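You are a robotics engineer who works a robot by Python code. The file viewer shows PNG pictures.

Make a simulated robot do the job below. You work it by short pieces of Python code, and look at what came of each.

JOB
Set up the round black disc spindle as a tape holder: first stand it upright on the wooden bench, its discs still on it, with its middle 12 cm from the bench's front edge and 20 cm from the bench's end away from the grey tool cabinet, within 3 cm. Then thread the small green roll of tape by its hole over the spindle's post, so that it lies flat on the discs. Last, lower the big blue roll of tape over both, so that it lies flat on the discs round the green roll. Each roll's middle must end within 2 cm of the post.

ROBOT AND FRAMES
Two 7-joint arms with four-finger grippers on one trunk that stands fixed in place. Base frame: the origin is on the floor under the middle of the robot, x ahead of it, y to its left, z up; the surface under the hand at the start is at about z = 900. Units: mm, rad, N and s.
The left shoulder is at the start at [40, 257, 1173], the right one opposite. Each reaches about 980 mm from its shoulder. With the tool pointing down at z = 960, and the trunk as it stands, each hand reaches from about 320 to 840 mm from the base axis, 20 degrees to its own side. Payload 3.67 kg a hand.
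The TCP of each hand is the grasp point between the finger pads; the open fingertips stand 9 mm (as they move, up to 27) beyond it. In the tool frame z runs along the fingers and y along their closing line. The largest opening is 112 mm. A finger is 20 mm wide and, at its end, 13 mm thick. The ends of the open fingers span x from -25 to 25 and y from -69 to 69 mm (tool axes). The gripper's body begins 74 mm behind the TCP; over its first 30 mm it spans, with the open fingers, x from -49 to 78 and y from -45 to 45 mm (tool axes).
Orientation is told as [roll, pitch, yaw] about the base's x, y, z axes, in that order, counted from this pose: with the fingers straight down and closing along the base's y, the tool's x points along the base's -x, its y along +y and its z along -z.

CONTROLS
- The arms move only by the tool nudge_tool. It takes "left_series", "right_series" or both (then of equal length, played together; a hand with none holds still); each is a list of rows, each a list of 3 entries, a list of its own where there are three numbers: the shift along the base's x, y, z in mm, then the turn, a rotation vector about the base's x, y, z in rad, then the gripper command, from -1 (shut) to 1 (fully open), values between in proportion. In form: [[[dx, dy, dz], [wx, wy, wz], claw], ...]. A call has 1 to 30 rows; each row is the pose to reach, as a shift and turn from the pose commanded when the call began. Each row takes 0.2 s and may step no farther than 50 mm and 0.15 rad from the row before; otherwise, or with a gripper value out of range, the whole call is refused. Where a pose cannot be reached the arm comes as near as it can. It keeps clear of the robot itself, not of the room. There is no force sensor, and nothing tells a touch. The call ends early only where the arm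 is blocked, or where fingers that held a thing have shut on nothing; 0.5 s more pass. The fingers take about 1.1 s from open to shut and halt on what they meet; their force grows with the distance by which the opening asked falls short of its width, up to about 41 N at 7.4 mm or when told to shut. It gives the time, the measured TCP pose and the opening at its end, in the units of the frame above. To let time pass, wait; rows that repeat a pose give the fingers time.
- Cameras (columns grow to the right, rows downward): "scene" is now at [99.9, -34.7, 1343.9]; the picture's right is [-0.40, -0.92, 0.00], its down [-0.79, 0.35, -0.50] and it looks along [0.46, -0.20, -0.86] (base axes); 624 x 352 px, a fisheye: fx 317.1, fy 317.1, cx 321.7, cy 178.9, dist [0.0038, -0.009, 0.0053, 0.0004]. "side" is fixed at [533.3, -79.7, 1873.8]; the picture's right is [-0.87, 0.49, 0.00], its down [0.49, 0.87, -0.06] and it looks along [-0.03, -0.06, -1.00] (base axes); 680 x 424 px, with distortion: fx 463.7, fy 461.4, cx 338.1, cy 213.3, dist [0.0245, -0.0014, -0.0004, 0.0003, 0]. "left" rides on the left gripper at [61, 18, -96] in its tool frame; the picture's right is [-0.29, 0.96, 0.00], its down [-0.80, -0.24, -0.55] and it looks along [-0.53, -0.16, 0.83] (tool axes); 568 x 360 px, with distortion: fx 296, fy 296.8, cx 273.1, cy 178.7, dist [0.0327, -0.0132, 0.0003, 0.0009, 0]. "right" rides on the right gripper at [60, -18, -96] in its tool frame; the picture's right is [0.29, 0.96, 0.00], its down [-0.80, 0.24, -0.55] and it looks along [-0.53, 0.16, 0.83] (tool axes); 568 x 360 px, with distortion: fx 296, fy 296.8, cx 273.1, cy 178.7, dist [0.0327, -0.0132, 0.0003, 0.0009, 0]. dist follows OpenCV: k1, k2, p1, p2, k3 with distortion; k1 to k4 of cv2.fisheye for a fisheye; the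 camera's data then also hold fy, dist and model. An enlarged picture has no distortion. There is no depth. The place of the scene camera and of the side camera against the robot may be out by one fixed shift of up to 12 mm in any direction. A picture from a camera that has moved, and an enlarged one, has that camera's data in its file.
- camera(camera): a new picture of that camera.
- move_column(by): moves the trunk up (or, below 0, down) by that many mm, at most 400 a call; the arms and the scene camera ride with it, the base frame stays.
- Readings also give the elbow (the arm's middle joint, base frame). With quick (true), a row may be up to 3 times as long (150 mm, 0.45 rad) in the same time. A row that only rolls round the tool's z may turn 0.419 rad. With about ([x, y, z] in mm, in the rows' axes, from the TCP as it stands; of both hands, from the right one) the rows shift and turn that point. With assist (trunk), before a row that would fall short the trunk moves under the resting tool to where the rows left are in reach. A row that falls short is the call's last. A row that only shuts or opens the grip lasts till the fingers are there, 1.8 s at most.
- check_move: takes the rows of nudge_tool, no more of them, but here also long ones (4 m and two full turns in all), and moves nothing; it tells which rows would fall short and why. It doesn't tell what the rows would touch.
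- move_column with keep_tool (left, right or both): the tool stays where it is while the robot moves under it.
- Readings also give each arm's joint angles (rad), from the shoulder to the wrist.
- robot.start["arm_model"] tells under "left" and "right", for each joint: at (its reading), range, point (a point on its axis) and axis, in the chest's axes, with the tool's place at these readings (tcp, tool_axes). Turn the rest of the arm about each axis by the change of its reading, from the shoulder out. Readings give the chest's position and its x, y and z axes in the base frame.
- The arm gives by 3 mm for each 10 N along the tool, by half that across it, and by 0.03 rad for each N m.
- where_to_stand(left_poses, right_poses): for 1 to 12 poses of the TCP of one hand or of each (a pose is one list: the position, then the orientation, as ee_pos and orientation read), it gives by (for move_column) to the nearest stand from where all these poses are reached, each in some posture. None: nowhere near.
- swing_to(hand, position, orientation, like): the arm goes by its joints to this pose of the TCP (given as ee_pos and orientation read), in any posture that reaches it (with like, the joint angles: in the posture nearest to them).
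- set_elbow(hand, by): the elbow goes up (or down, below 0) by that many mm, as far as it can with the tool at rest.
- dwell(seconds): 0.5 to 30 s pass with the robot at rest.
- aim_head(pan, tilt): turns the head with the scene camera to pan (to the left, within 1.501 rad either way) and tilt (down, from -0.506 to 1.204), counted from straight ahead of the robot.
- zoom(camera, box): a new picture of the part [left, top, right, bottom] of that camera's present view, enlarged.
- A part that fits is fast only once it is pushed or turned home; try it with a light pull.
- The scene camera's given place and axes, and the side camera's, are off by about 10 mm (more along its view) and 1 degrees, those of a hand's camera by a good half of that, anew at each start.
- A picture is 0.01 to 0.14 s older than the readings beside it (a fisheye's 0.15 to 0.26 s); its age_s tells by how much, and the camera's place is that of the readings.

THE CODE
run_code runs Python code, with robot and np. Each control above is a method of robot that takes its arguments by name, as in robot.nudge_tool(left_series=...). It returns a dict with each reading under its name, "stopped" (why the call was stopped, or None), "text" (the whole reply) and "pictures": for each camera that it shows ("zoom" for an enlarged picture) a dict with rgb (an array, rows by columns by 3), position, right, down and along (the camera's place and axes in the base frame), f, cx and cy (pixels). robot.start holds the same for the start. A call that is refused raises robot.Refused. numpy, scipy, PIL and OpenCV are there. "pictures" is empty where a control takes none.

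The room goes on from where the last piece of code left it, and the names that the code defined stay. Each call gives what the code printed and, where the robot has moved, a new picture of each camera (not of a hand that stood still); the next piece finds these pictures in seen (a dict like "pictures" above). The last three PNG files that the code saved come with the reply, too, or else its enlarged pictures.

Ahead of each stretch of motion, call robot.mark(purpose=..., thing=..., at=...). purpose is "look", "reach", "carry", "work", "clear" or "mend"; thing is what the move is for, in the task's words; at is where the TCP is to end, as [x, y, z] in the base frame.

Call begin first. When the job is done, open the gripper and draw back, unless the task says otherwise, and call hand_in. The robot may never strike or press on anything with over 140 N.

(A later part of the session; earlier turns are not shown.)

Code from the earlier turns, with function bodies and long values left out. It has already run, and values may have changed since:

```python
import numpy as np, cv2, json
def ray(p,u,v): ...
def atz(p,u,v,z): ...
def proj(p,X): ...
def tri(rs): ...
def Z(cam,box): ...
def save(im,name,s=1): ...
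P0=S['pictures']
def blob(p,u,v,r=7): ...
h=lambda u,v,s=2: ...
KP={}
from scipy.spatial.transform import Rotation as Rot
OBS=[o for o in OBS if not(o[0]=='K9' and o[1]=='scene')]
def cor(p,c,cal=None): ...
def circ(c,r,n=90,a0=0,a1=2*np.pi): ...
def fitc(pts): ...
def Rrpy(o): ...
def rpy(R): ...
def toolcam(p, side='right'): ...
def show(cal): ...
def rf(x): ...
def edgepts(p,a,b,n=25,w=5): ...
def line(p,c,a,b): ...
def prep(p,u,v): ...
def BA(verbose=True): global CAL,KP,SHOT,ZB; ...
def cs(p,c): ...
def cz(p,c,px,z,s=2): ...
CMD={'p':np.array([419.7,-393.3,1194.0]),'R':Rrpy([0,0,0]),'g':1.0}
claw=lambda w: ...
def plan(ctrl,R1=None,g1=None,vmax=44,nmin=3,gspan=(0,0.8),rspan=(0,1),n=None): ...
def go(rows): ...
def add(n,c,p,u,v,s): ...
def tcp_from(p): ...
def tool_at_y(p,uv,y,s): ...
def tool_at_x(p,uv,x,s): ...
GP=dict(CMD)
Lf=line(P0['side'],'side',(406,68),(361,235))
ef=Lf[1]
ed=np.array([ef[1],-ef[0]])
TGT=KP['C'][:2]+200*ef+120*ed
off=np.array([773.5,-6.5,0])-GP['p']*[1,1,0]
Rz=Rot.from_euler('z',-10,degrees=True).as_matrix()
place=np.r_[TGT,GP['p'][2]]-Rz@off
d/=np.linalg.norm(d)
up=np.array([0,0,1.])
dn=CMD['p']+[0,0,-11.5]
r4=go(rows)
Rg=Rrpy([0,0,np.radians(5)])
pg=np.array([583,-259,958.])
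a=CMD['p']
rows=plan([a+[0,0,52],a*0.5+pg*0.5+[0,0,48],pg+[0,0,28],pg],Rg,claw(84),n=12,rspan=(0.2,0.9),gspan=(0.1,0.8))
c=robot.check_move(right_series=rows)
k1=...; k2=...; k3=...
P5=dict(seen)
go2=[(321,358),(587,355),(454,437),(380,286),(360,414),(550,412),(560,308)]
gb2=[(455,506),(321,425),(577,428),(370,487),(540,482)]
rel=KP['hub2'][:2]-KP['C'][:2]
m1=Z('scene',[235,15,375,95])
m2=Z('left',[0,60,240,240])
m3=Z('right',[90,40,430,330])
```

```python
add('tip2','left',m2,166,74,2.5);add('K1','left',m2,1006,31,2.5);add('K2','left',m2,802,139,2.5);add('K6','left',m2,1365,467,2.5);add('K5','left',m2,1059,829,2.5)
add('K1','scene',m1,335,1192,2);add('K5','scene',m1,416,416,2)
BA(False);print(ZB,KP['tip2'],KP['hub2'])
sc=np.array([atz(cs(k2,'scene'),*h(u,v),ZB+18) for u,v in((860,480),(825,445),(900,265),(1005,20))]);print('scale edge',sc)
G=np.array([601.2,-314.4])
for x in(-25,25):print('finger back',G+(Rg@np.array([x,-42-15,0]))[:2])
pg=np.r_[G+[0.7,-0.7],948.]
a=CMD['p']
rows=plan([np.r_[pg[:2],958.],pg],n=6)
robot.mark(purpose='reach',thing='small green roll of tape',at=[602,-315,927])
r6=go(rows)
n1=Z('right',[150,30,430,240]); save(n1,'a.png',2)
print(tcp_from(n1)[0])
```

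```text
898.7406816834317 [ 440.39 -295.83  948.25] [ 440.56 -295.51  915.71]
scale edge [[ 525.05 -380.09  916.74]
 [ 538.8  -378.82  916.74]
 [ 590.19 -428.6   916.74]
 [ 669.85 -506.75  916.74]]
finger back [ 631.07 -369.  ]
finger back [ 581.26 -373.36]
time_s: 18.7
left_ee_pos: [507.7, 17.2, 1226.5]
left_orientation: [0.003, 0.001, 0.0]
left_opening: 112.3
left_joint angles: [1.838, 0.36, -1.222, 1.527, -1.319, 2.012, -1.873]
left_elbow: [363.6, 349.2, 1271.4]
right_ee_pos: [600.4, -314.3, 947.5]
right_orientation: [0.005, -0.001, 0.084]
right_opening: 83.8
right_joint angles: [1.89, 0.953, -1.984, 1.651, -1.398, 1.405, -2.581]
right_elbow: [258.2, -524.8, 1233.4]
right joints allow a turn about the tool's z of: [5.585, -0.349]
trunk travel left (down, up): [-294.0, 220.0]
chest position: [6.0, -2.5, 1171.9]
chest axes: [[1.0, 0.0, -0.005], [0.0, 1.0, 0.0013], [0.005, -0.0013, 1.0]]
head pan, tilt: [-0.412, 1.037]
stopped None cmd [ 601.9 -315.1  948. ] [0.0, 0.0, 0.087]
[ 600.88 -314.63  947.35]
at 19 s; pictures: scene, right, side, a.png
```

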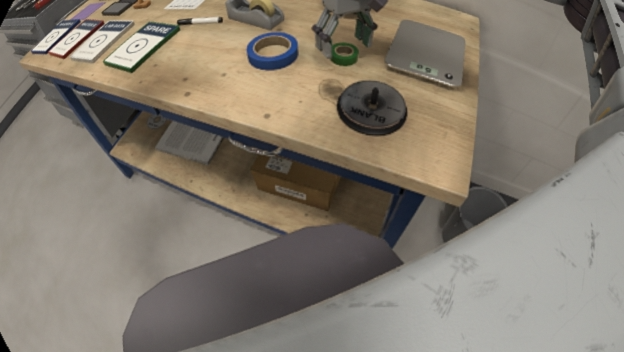

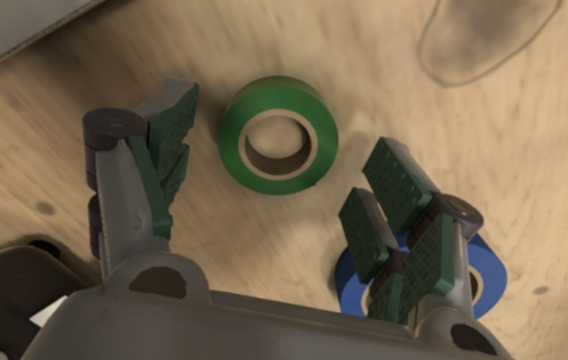

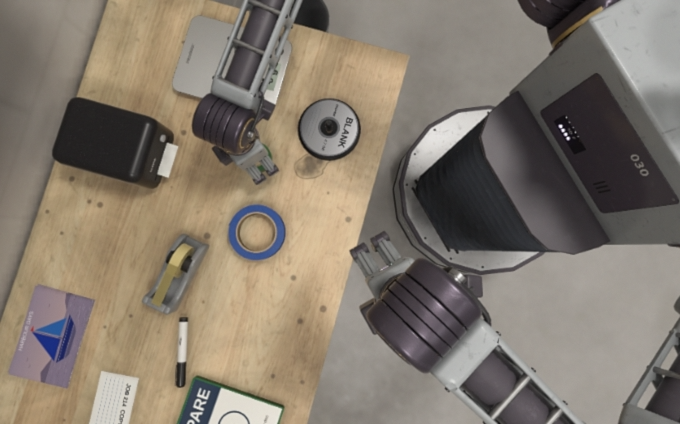

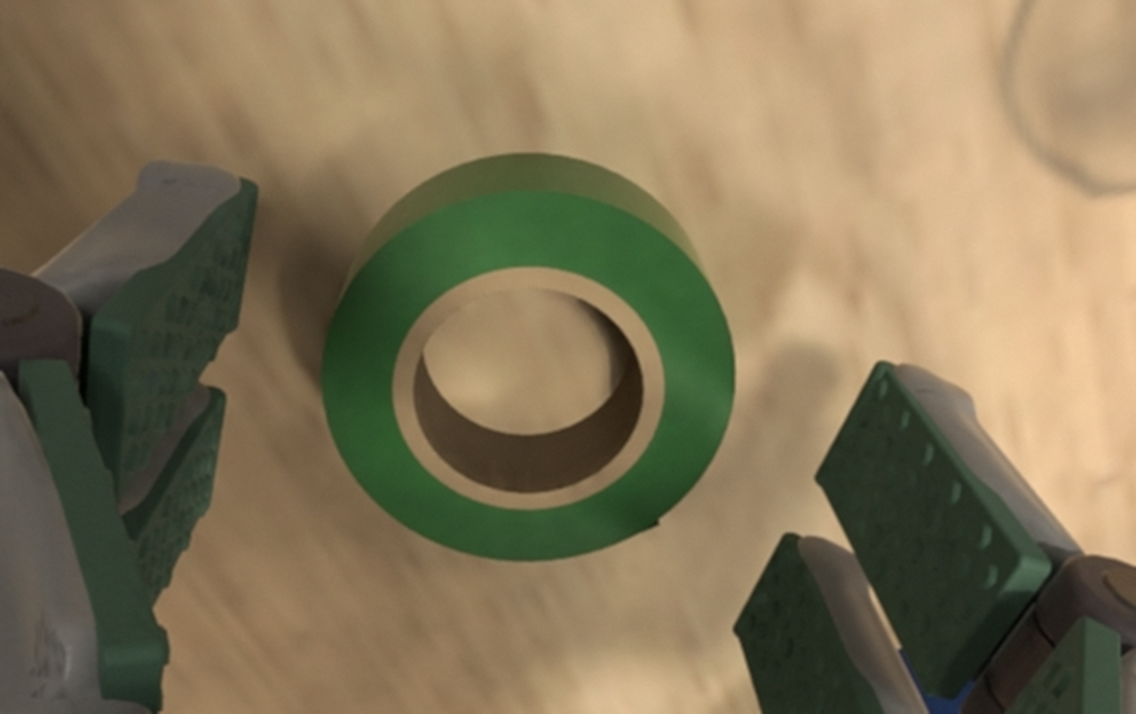

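```python
gt=[(322,372),(735,372),(529,191),(529,561),(390,243),(670,243),(385,510)]
gbm=[(529,152),(400,198),(655,198),(355,262),(703,262)]
ct=cz(n1,'right',gt,ZB+19);print(ct,cz(n1,'right',gbm,ZB),cz(n1,'right',[(414,390),(644,390),(529,288),(529,492)],ZB+19))
pt,Rt=tcp_from(n1);e=ct[0]-(pt+Rt@[0,0,20])[:2];print('err',e)
assert np.linalg.norm(e)<4
gg=CMD['p']+np.r_[e,-20.5]
rows=plan([gg],n=4);rows.append([rows[-1][0],rows[-1][1],claw(50)])
robot.mark(purpose='reach',thing='small green roll of tape',at=[float(x) for x in gg])
r7=go(rows)
o1=Z('right',[150,30,430,240]); save(o1,'a.png',2)
o2=Z('scene',[305,15,385,85]); save(o2,'b.png',1.5)
print(tcp_from(o1)[0])
```

```text
(array([ 600.07, -314.83]), 30.66, 0.12) (array([ 599.77, -314.78]), 30.62, 0.11) (array([ 599.85, -314.83]), 17.14, 0.02)
err [-0.87 -0.28]
time_s: 20.5
left_ee_pos: [507.7, 17.1, 1226.5]
left_orientation: [0.003, 0.001, 0.0]
left_opening: 112.3
left_joint angles: [1.838, 0.358, -1.222, 1.527, -1.319, 2.012, -1.873]
left_elbow: [363.6, 349.2, 1271.4]
right_ee_pos: [600.8, -314.7, 927.7]
right_orientation: [0.004, -0.001, 0.084]
right_opening: 59.5
right_joint angles: [1.859, 0.953, -1.99, 1.651, -1.417, 1.374, -2.578]
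right_elbow: [262.2, -525.8, 1226.1]
right joints allow a turn about the tool's z of: [5.585, -0.349]
trunk travel left (down, up): [-294.0, 220.0]
chest position: [5.9, -2.4, 1171.9]
chest axes: [[1.0, 0.0, -0.005], [0.0, 1.0, 0.0012], [0.005, -0.0012, 1.0]]
head pan, tilt: [-0.412, 1.037]
stopped None cmd [ 601.03 -315.38  927.5 ] [0.0, 0.0, 0.087]
[ 600.14 -314.69  926.46]
at 21 s; pictures: scene, right, side, a.png, b.png
```

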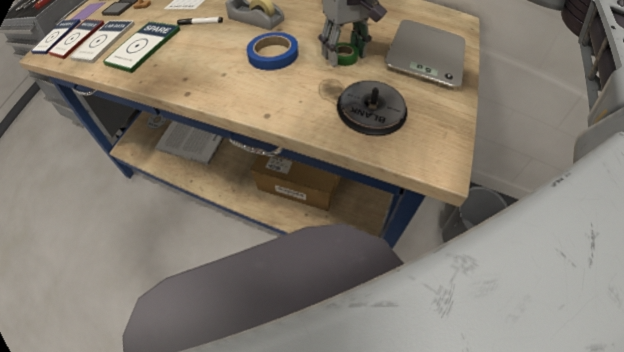

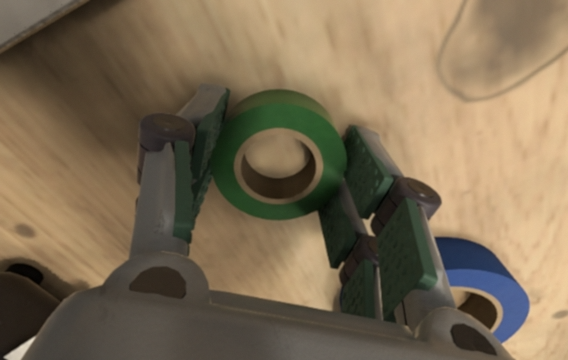

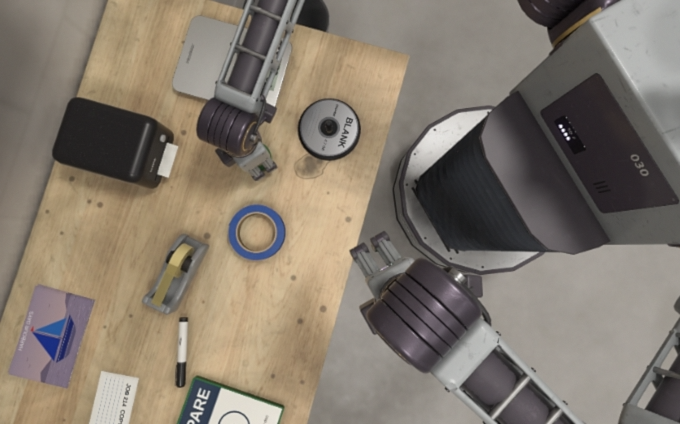

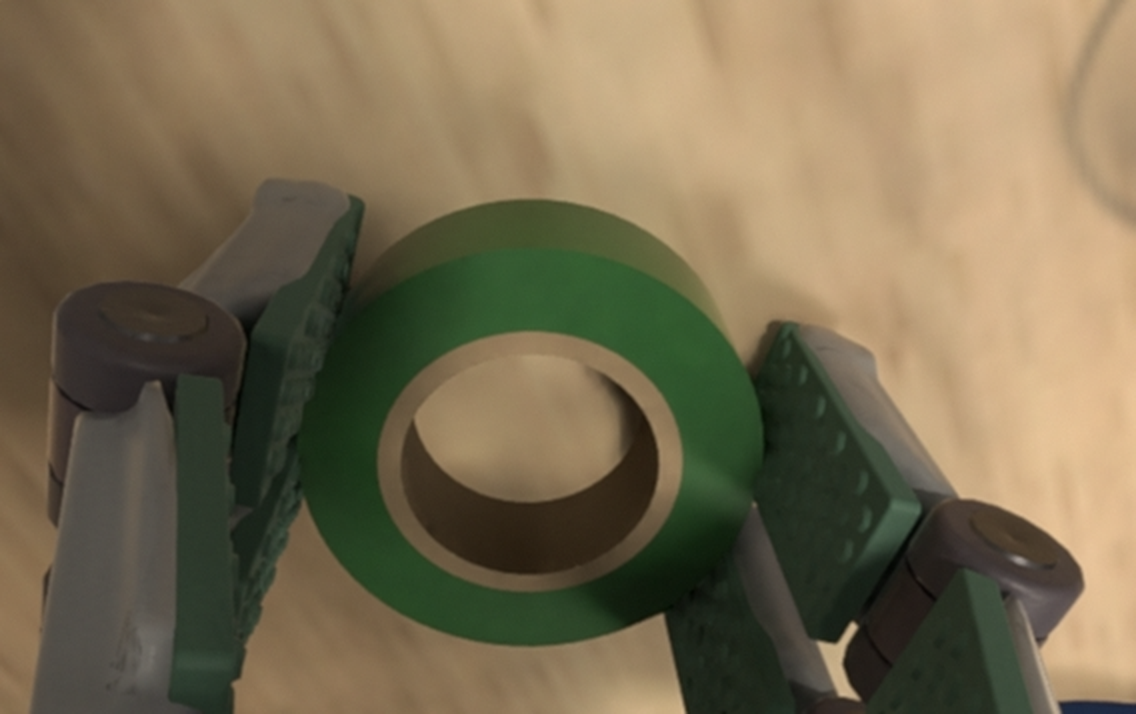

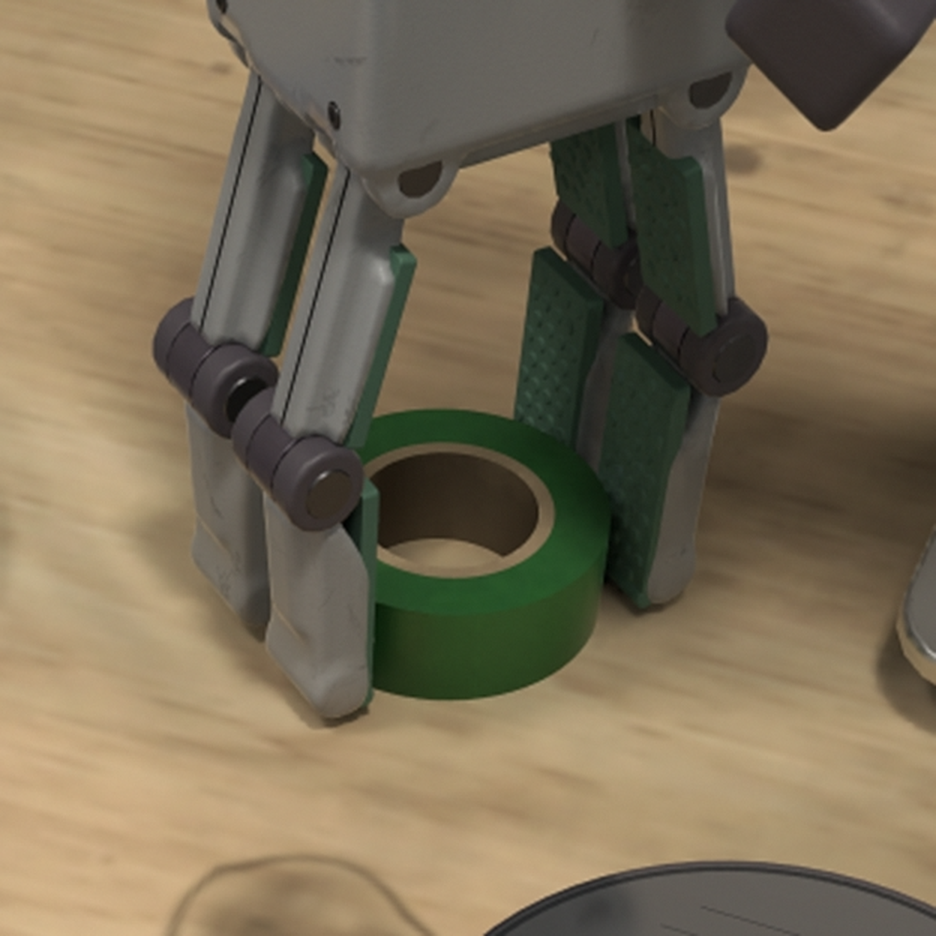

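```python
GG=dict(CMD)
a=CMD['p'];b=np.array([441.0,-296.2,a[2]+60])
rows=plan([a+[0,0,60],a*0.6+b*0.4+[0,0,50],b+[0,0,14],b],n=11)
c=robot.check_move(right_series=rows);print(c['text'])
print([(int(np.hypot(*(a+r[0]-b)[:2])),int(ZB+r[0][2])) for r in rows])
if 'every row is in reach' in c['text']:
    robot.mark(purpose='carry',thing='small green roll of tape',at=[441,-296,float(a[2]+17)])
    r8=go(rows)
    q1=Z('right',[150,30,430,240]); save(q1,'a.png',2)
    q2=Z('scene',[325,45,425,145]); save(q2,'b.png',2)
    q3=Z('left',[0,30,130,170]); save(q3,'c.png',2)
    print(tcp_from(q1)[0])
```

```text
every row is in reach
[(161, 903), (160, 917), (156, 937), (143, 958), (116, 968), (87, 971), (59, 972), (33, 972), (13, 969), (1, 963), (0, 958)]
time_s: 23.0
left_ee_pos: [507.8, 17.0, 1226.5]
left_orientation: [0.003, 0.001, 0.0]
left_opening: 112.3
left_joint angles: [1.838, 0.358, -1.222, 1.522, -1.319, 2.014, -1.874]
left_elbow: [363.6, 349.2, 1271.4]
right_ee_pos: [439.5, -296.3, 988.2]
right_orientation: [0.006, 0.002, 0.084]
right_opening: 59.5
right_joint angles: [2.054, 1.285, -1.977, 2.204, -1.429, 1.536, -2.335]
right_elbow: [156.0, -582.6, 1219.6]
right joints allow a turn about the tool's z of: [5.236, -0.524]
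trunk travel left (down, up): [-294.0, 220.0]
chest position: [4.5, -2.1, 1170.1]
chest axes: [[1.0, 0.0, -0.0043], [0.0, 1.0, 0.0015], [0.0043, -0.0015, 1.0]]
head pan, tilt: [-0.412, 1.037]
stopped None cmd [ 441.  -296.2  987.5] [0.0, 0.0, 0.087]
[ 440.35 -296.09  986.73]
at 23 s; pictures: scene, right, side, a.png, b.png, c.png
```

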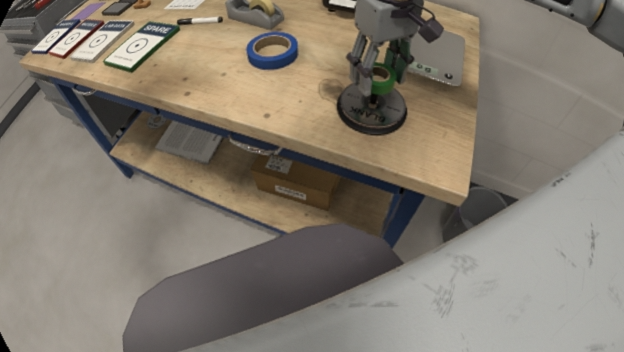

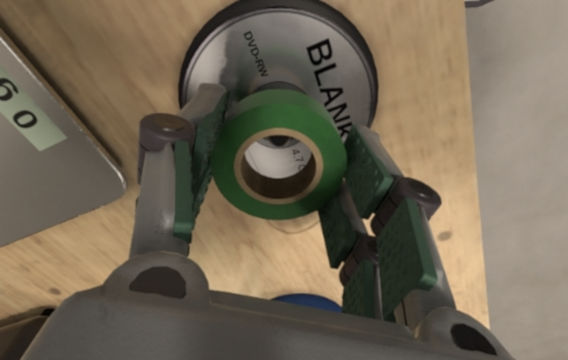

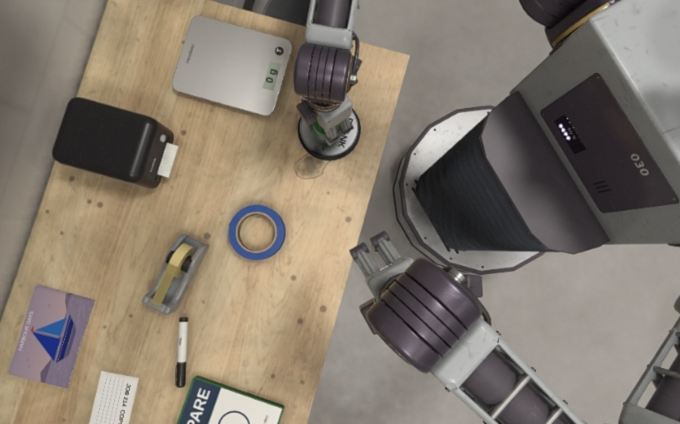

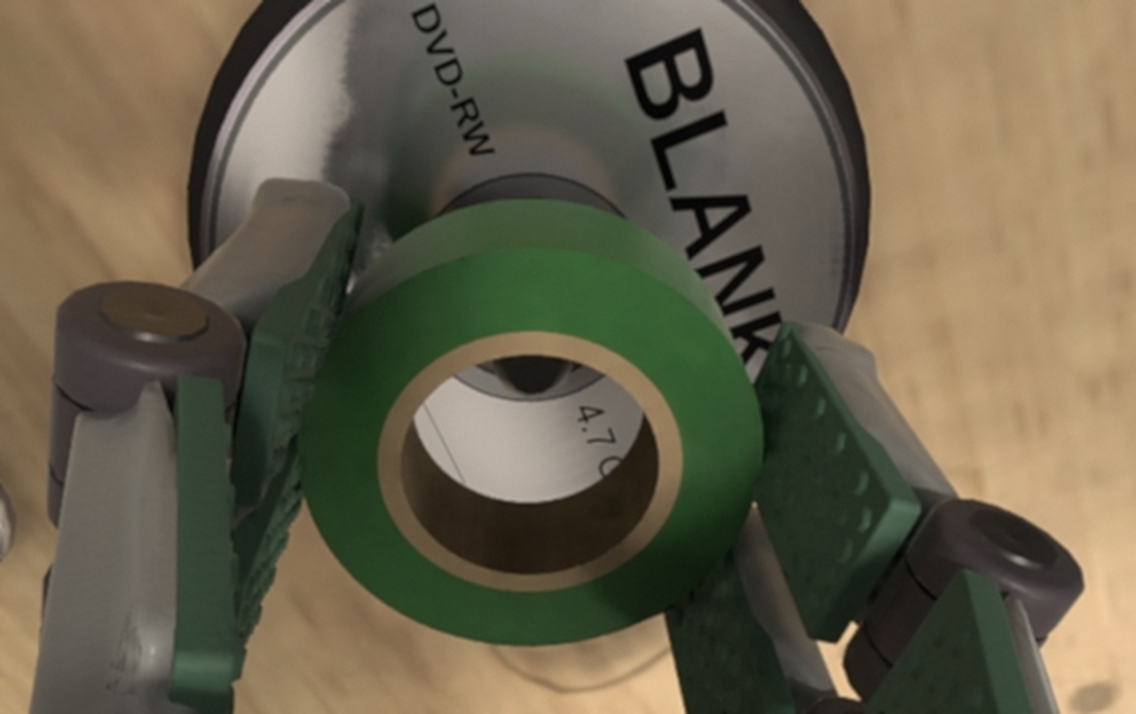

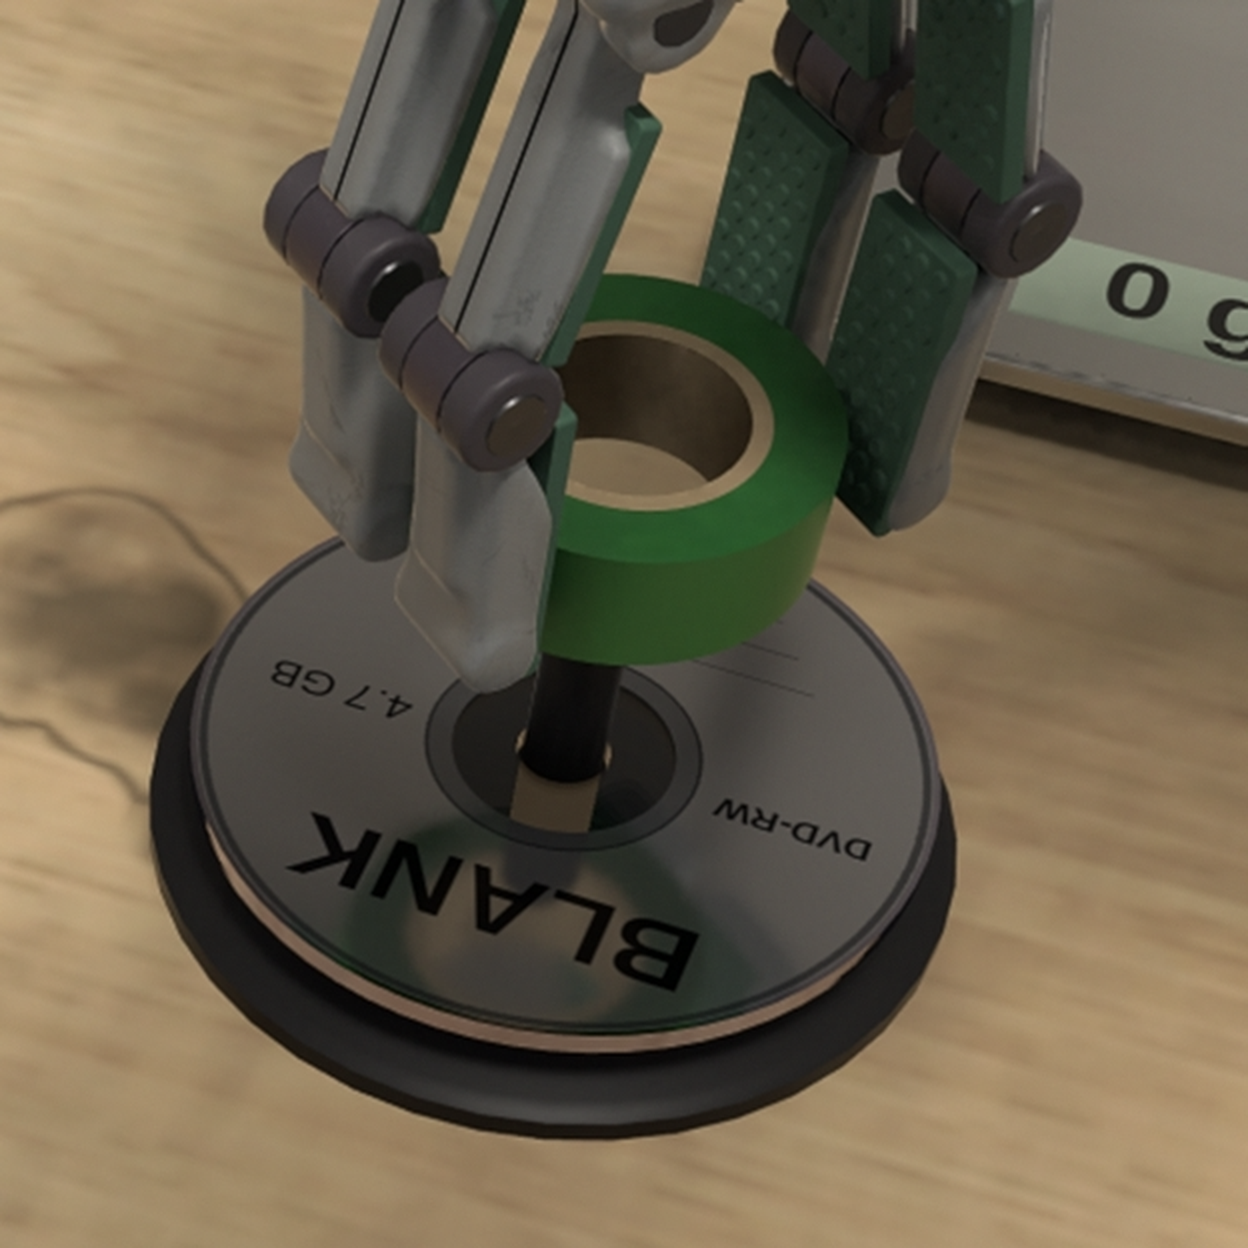

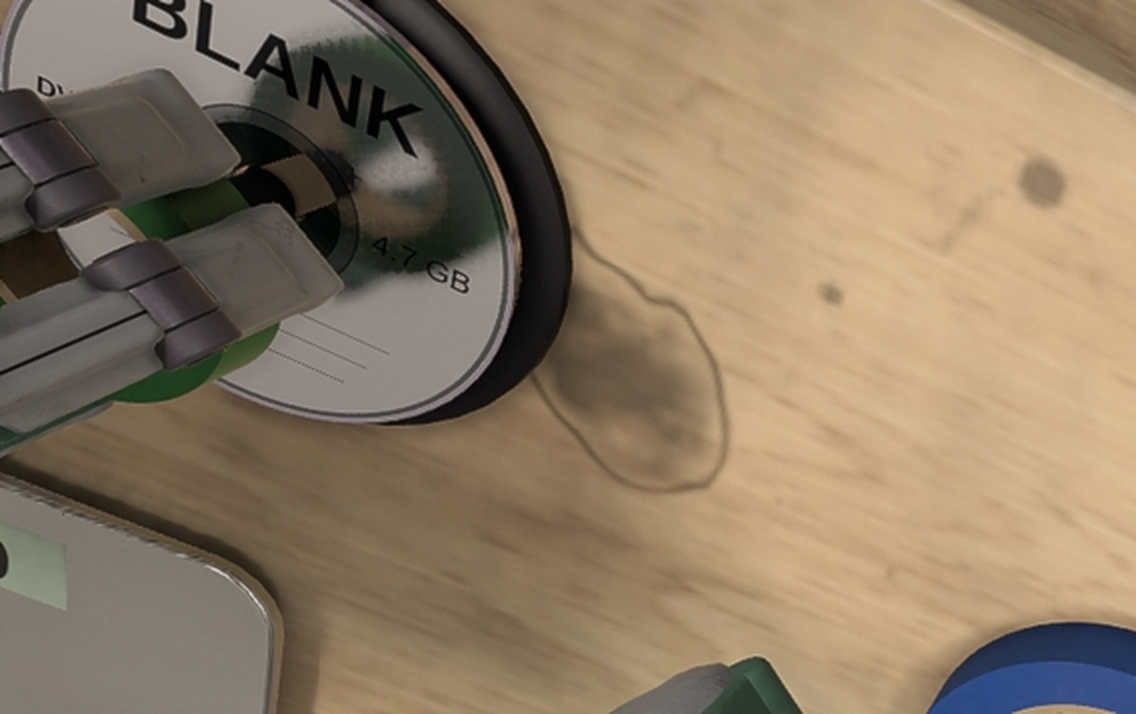

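```python
hb=cz(q1,'right',[(531,174),(531,402),(440,213),(625,217),(455,378),(605,380)],ZB+17)
gc=cz(q1,'right',[(401,460),(660,460),(531,354),(531,575)],ZB+79)
print(hb,gc,atz(cs(q1,'right'),*h(531,372),ZB+49.6))
e=hb[0]-gc[0];print('err',e)
for uv,x in(((783,321),24.7),((365,203),24.7)):print(tool_at_x(q1,uv,x,2))
assert np.linalg.norm(e)<5
b=np.r_[CMD['p'][:2]+e*0.8,GG['p'][2]+17-0.8]
rows=plan([np.r_[b[:2],CMD['p'][2]-8],b],n=7)
robot.mark(purpose='carry',thing='small green roll of tape',at=[float(x) for x in b])
r9=go(rows)
s1=Z('right',[150,30,430,240]); save(s1,'a.png',2)
s2=Z('scene',[325,45,425,145]); save(s2,'b.png',2)
s3=Z('scene',[240,20,310,80]); save(s3,'c.png',2)
print(tcp_from(s1)[0])
```

```text
(array([ 439.81, -294.78]), 22.19, 0.18) (array([ 439.7 , -296.27]), 17.22, 0.03) [ 439.33 -295.69  948.34]
err [0.11 1.49]
[24.7  29.05 24.61]
[ 24.7  -29.41  23.76]
time_s: 24.7
left_ee_pos: [507.5, 17.4, 1226.6]
left_orientation: [0.003, 0.001, 0.0]
left_opening: 112.3
left_joint angles: [1.838, 0.358, -1.222, 1.524, -1.319, 2.012, -1.874]
left_elbow: [363.6, 349.2, 1271.4]
right_ee_pos: [439.8, -294.7, 945.2]
right_orientation: [0.003, 0.0, 0.086]
right_opening: 59.5
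right_joint angles: [1.976, 1.283, -2.009, 2.213, -1.511, 1.461, -2.325]
right_elbow: [161.6, -584.7, 1208.8]
right joints allow a turn about the tool's z of: [5.236, -0.524]
trunk travel left (down, up): [-294.0, 220.0]
chest position: [4.5, -1.7, 1170.2]
chest axes: [[1.0, 0.0, -0.0042], [0.0, 1.0, 0.0011], [0.0042, -0.0011, 1.0]]
head pan, tilt: [-0.412, 1.037]
stopped None cmd [ 441.09 -295.01  943.7 ] [0.0, 0.0, 0.087]
[ 440.95 -294.38  943.5 ]
at 25 s; pictures: scene, right, side, a.png, b.png, c.png
```

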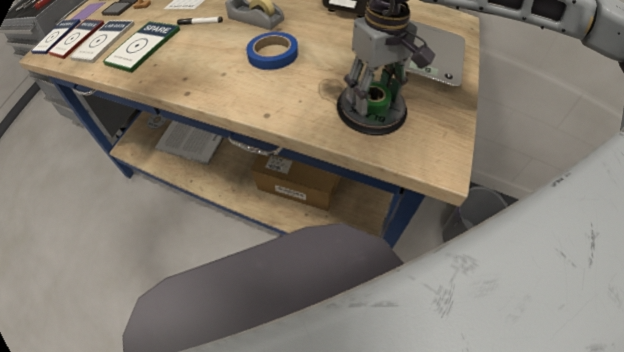

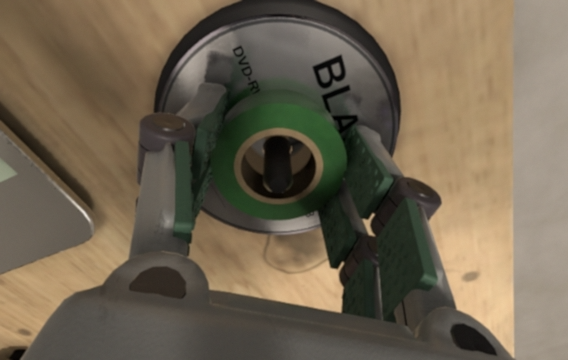

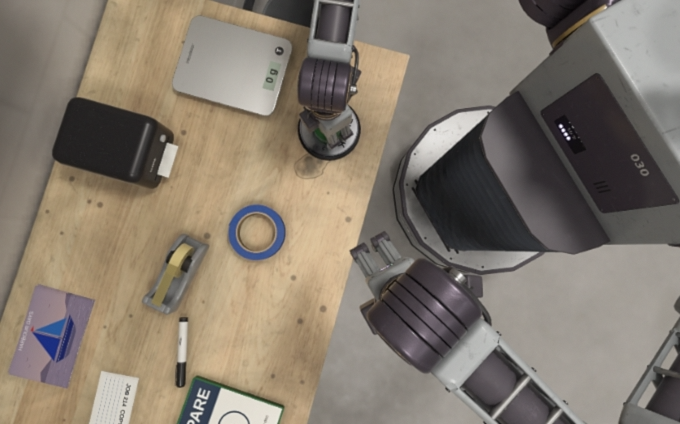

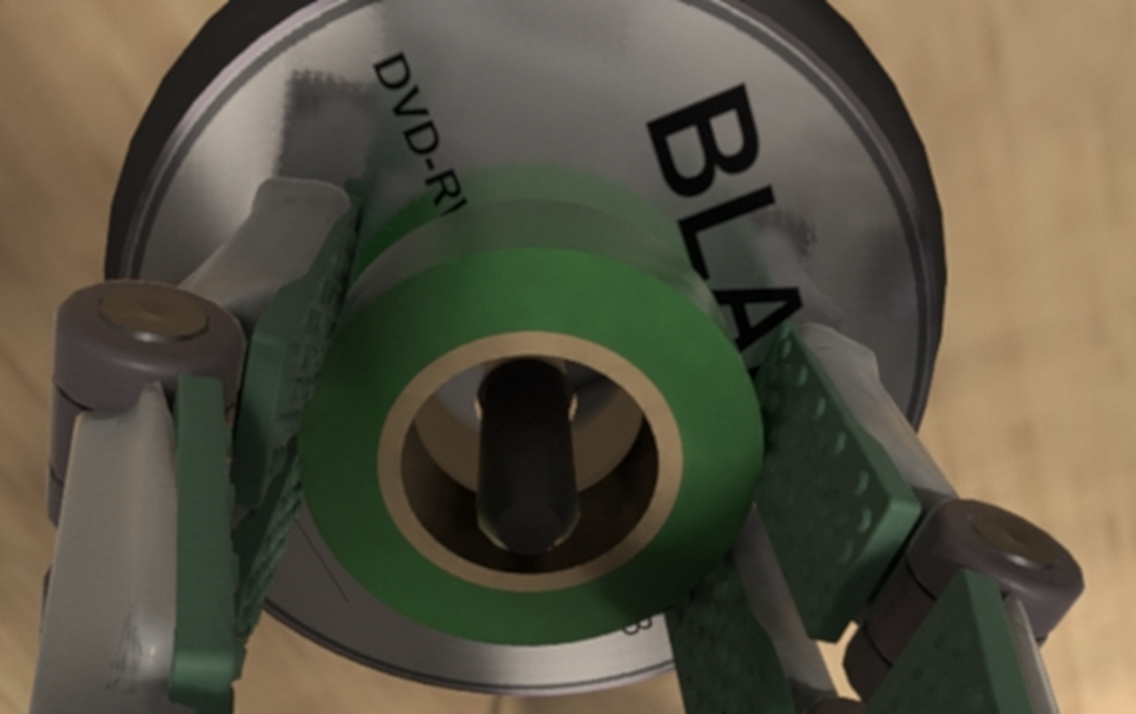

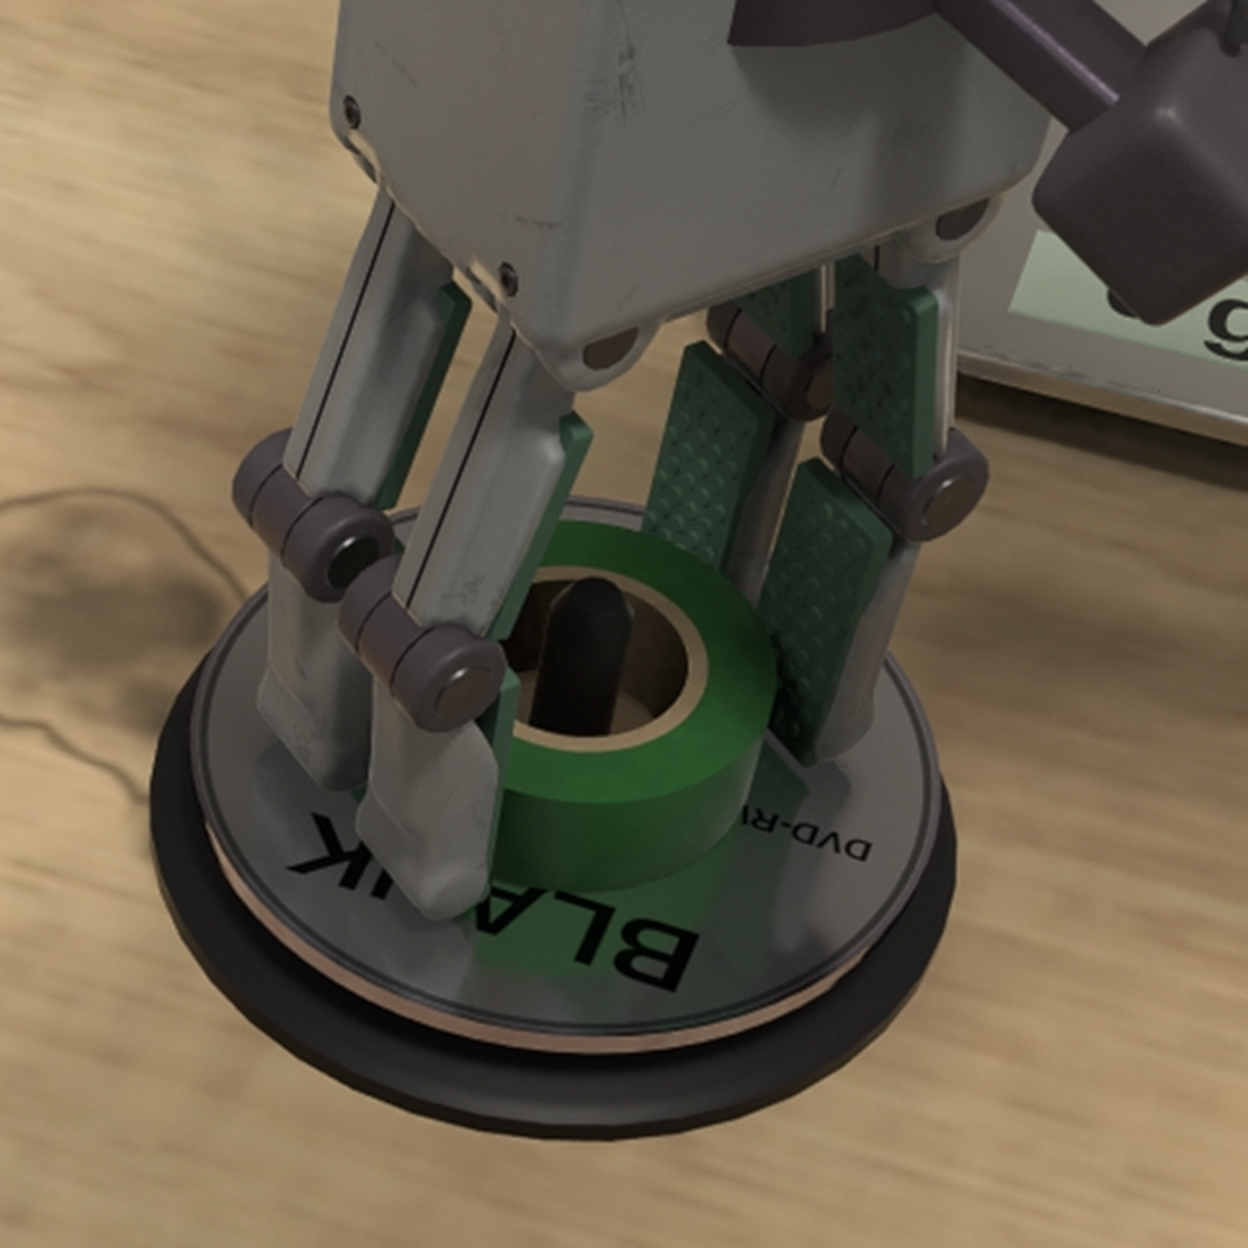

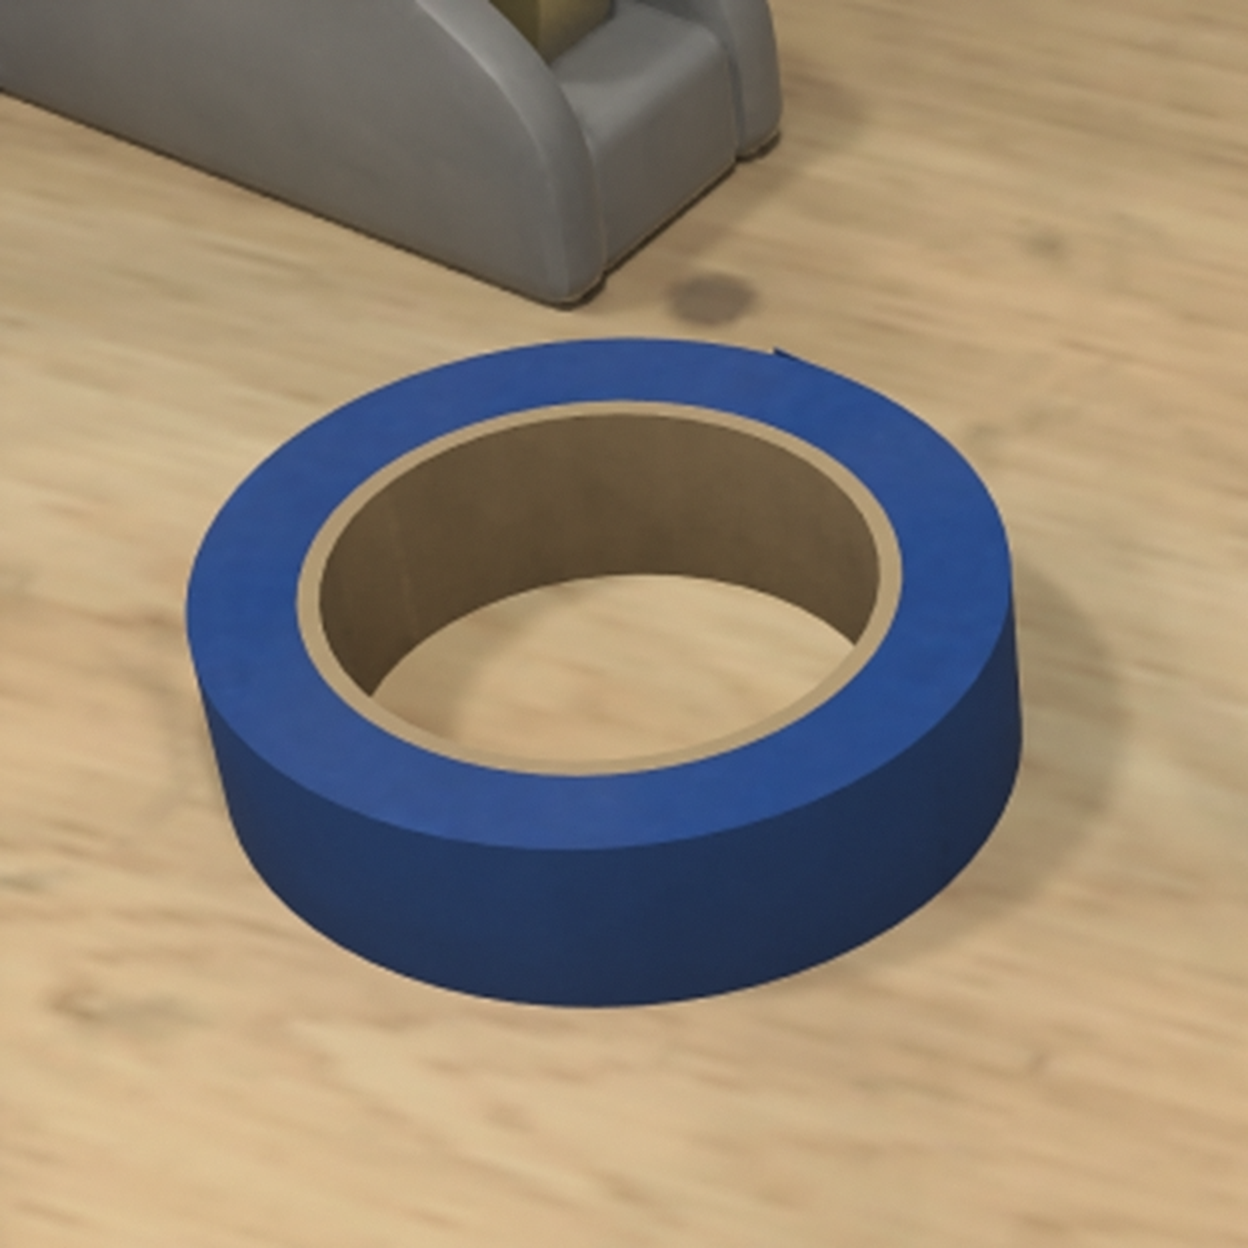

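```python
add('K5','scene',s3,712,297,2);add('hub2','scene',q2,564,753,2);BA(False)
b_o=[(186,608),(630,337),(1012,578),(570,850),(300,790),(860,781),(350,424),(900,405)]
b_i=[(319,603),(622,414),(880,576),(580,761),(371,694),(856,645)]
b_b=[(595,1007),(240,845),(1022,745),(360,955),(900,917)]
Bc=cz(s3,'scene',b_o,ZB+25);print(ZB,Bc,cz(s3,'scene',b_i,ZB+25),cz(s3,'scene',b_b,ZB))
B=Bc[0]
robot.mark(purpose='clear',thing='small green roll of tape',at=[float(x) for x in CMD['p']+[0,0,45]])
r10=go([[[0,0,0],[0,0,0],claw(76)]])
a=CMD['p'];pb=np.r_[B-42.05*Rg[:2,1]+[0.7,-0.5],961.]
rows=plan([a+[0,0,52],a*0.8+pb*0.2+[0,0,50],pb+[0,0,32],pb],g1=claw(50),n=13,gspan=(0.45,0.9))
c=robot.check_move(right_series=rows);print(c['text'])
print([(int(np.hypot(*r[0][:2])),int(a[2]+r[0][2]-22)) for r in rows])
if 'every row is in reach' in c['text'] and r10['right_opening']>70:
    robot.mark(purpose='reach',thing='big blue roll of tape',at=[float(pb[0]),float(pb[1]),942])
    r11=go(rows)
    t1=Z('right',[170,30,500,280]); save(t1,'a.png',2.5)
    t2=Z('scene',[325,60,425,145]); save(t2,'b.png',1.5)
    t3=Z('scene',[240,5,320,80]); save(t3,'c.png',2)
    print(tcp_from(t1)[0])
```

```text
898.7440014880638 (array([ 671.47, -177.08]), 55.73, 1.11) (array([ 672.53, -176.96]), 37.99, 0.2) (array([ 673.19, -176.75]), 56.12, 0.21)
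time_s: 25.5
left_ee_pos: [507.5, 17.0, 1226.5]
left_orientation: [0.003, 0.001, 0.0]
left_opening: 112.3
left_joint angles: [1.838, 0.358, -1.222, 1.524, -1.319, 2.014, -1.874]
left_elbow: [363.6, 349.2, 1271.4]
right_ee_pos: [440.6, -293.9, 943.5]
right_orientation: [0.003, 0.002, 0.086]
right_opening: 76.4
right_joint angles: [1.974, 1.281, -2.011, 2.21, -1.511, 1.459, -2.325]
right_elbow: [165.9, -583.0, 1209.7]
right joints allow a turn about the tool's z of: [5.236, -0.524]
trunk travel left (down, up): [-294.0, 220.0]
chest position: [4.5, -2.0, 1170.1]
chest axes: [[1.0, 0.0, -0.0043], [0.0, 1.0, 0.0013], [0.0043, -0.0013, 1.0]]
head pan, tilt: [-0.412, 1.037]
stopped None cmd [ 441.09 -295.01  943.7 ] [0.0, 0.0, 0.087]
every row is in reach
[(0, 926), (1, 940), (6, 961), (28, 974), (59, 974), (92, 974), (127, 973), (161, 972), (192, 970), (218, 964), (238, 955), (245, 943), (246, 939)]
time_s: 28.5
left_ee_pos: [507.5, 17.4, 1226.6]
left_orientation: [0.003, 0.001, 0.0]
left_opening: 112.3
left_joint angles: [1.84, 0.358, -1.22, 1.527, -1.318, 2.014, -1.871]
left_elbow: [363.6, 349.2, 1271.4]
right_ee_pos: [674.9, -217.9, 960.8]
right_orientation: [0.001, 0.002, 0.086]
right_opening: 50.0
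right_joint angles: [1.819, 0.623, -1.915, 1.337, -1.33, 1.426, -2.566]
right_elbow: [337.0, -438.5, 1234.5]
right joints allow a turn about the tool's z of: [5.76, -0.349]
trunk travel left (down, up): [-294.0, 220.0]
chest position: [6.2, -1.1, 1171.5]
chest axes: [[1.0, 0.0, -0.0053], [0.0, 1.0, 0.0008], [0.0053, -0.0008, 1.0]]
head pan, tilt: [-0.412, 1.037]
stopped None cmd [ 675.83 -219.47  961.  ] [0.0, 0.0, 0.087]
[ 675.89 -218.49  961.  ]
at 29 s; pictures: scene, right, side, a.png, b.png, c.png
```

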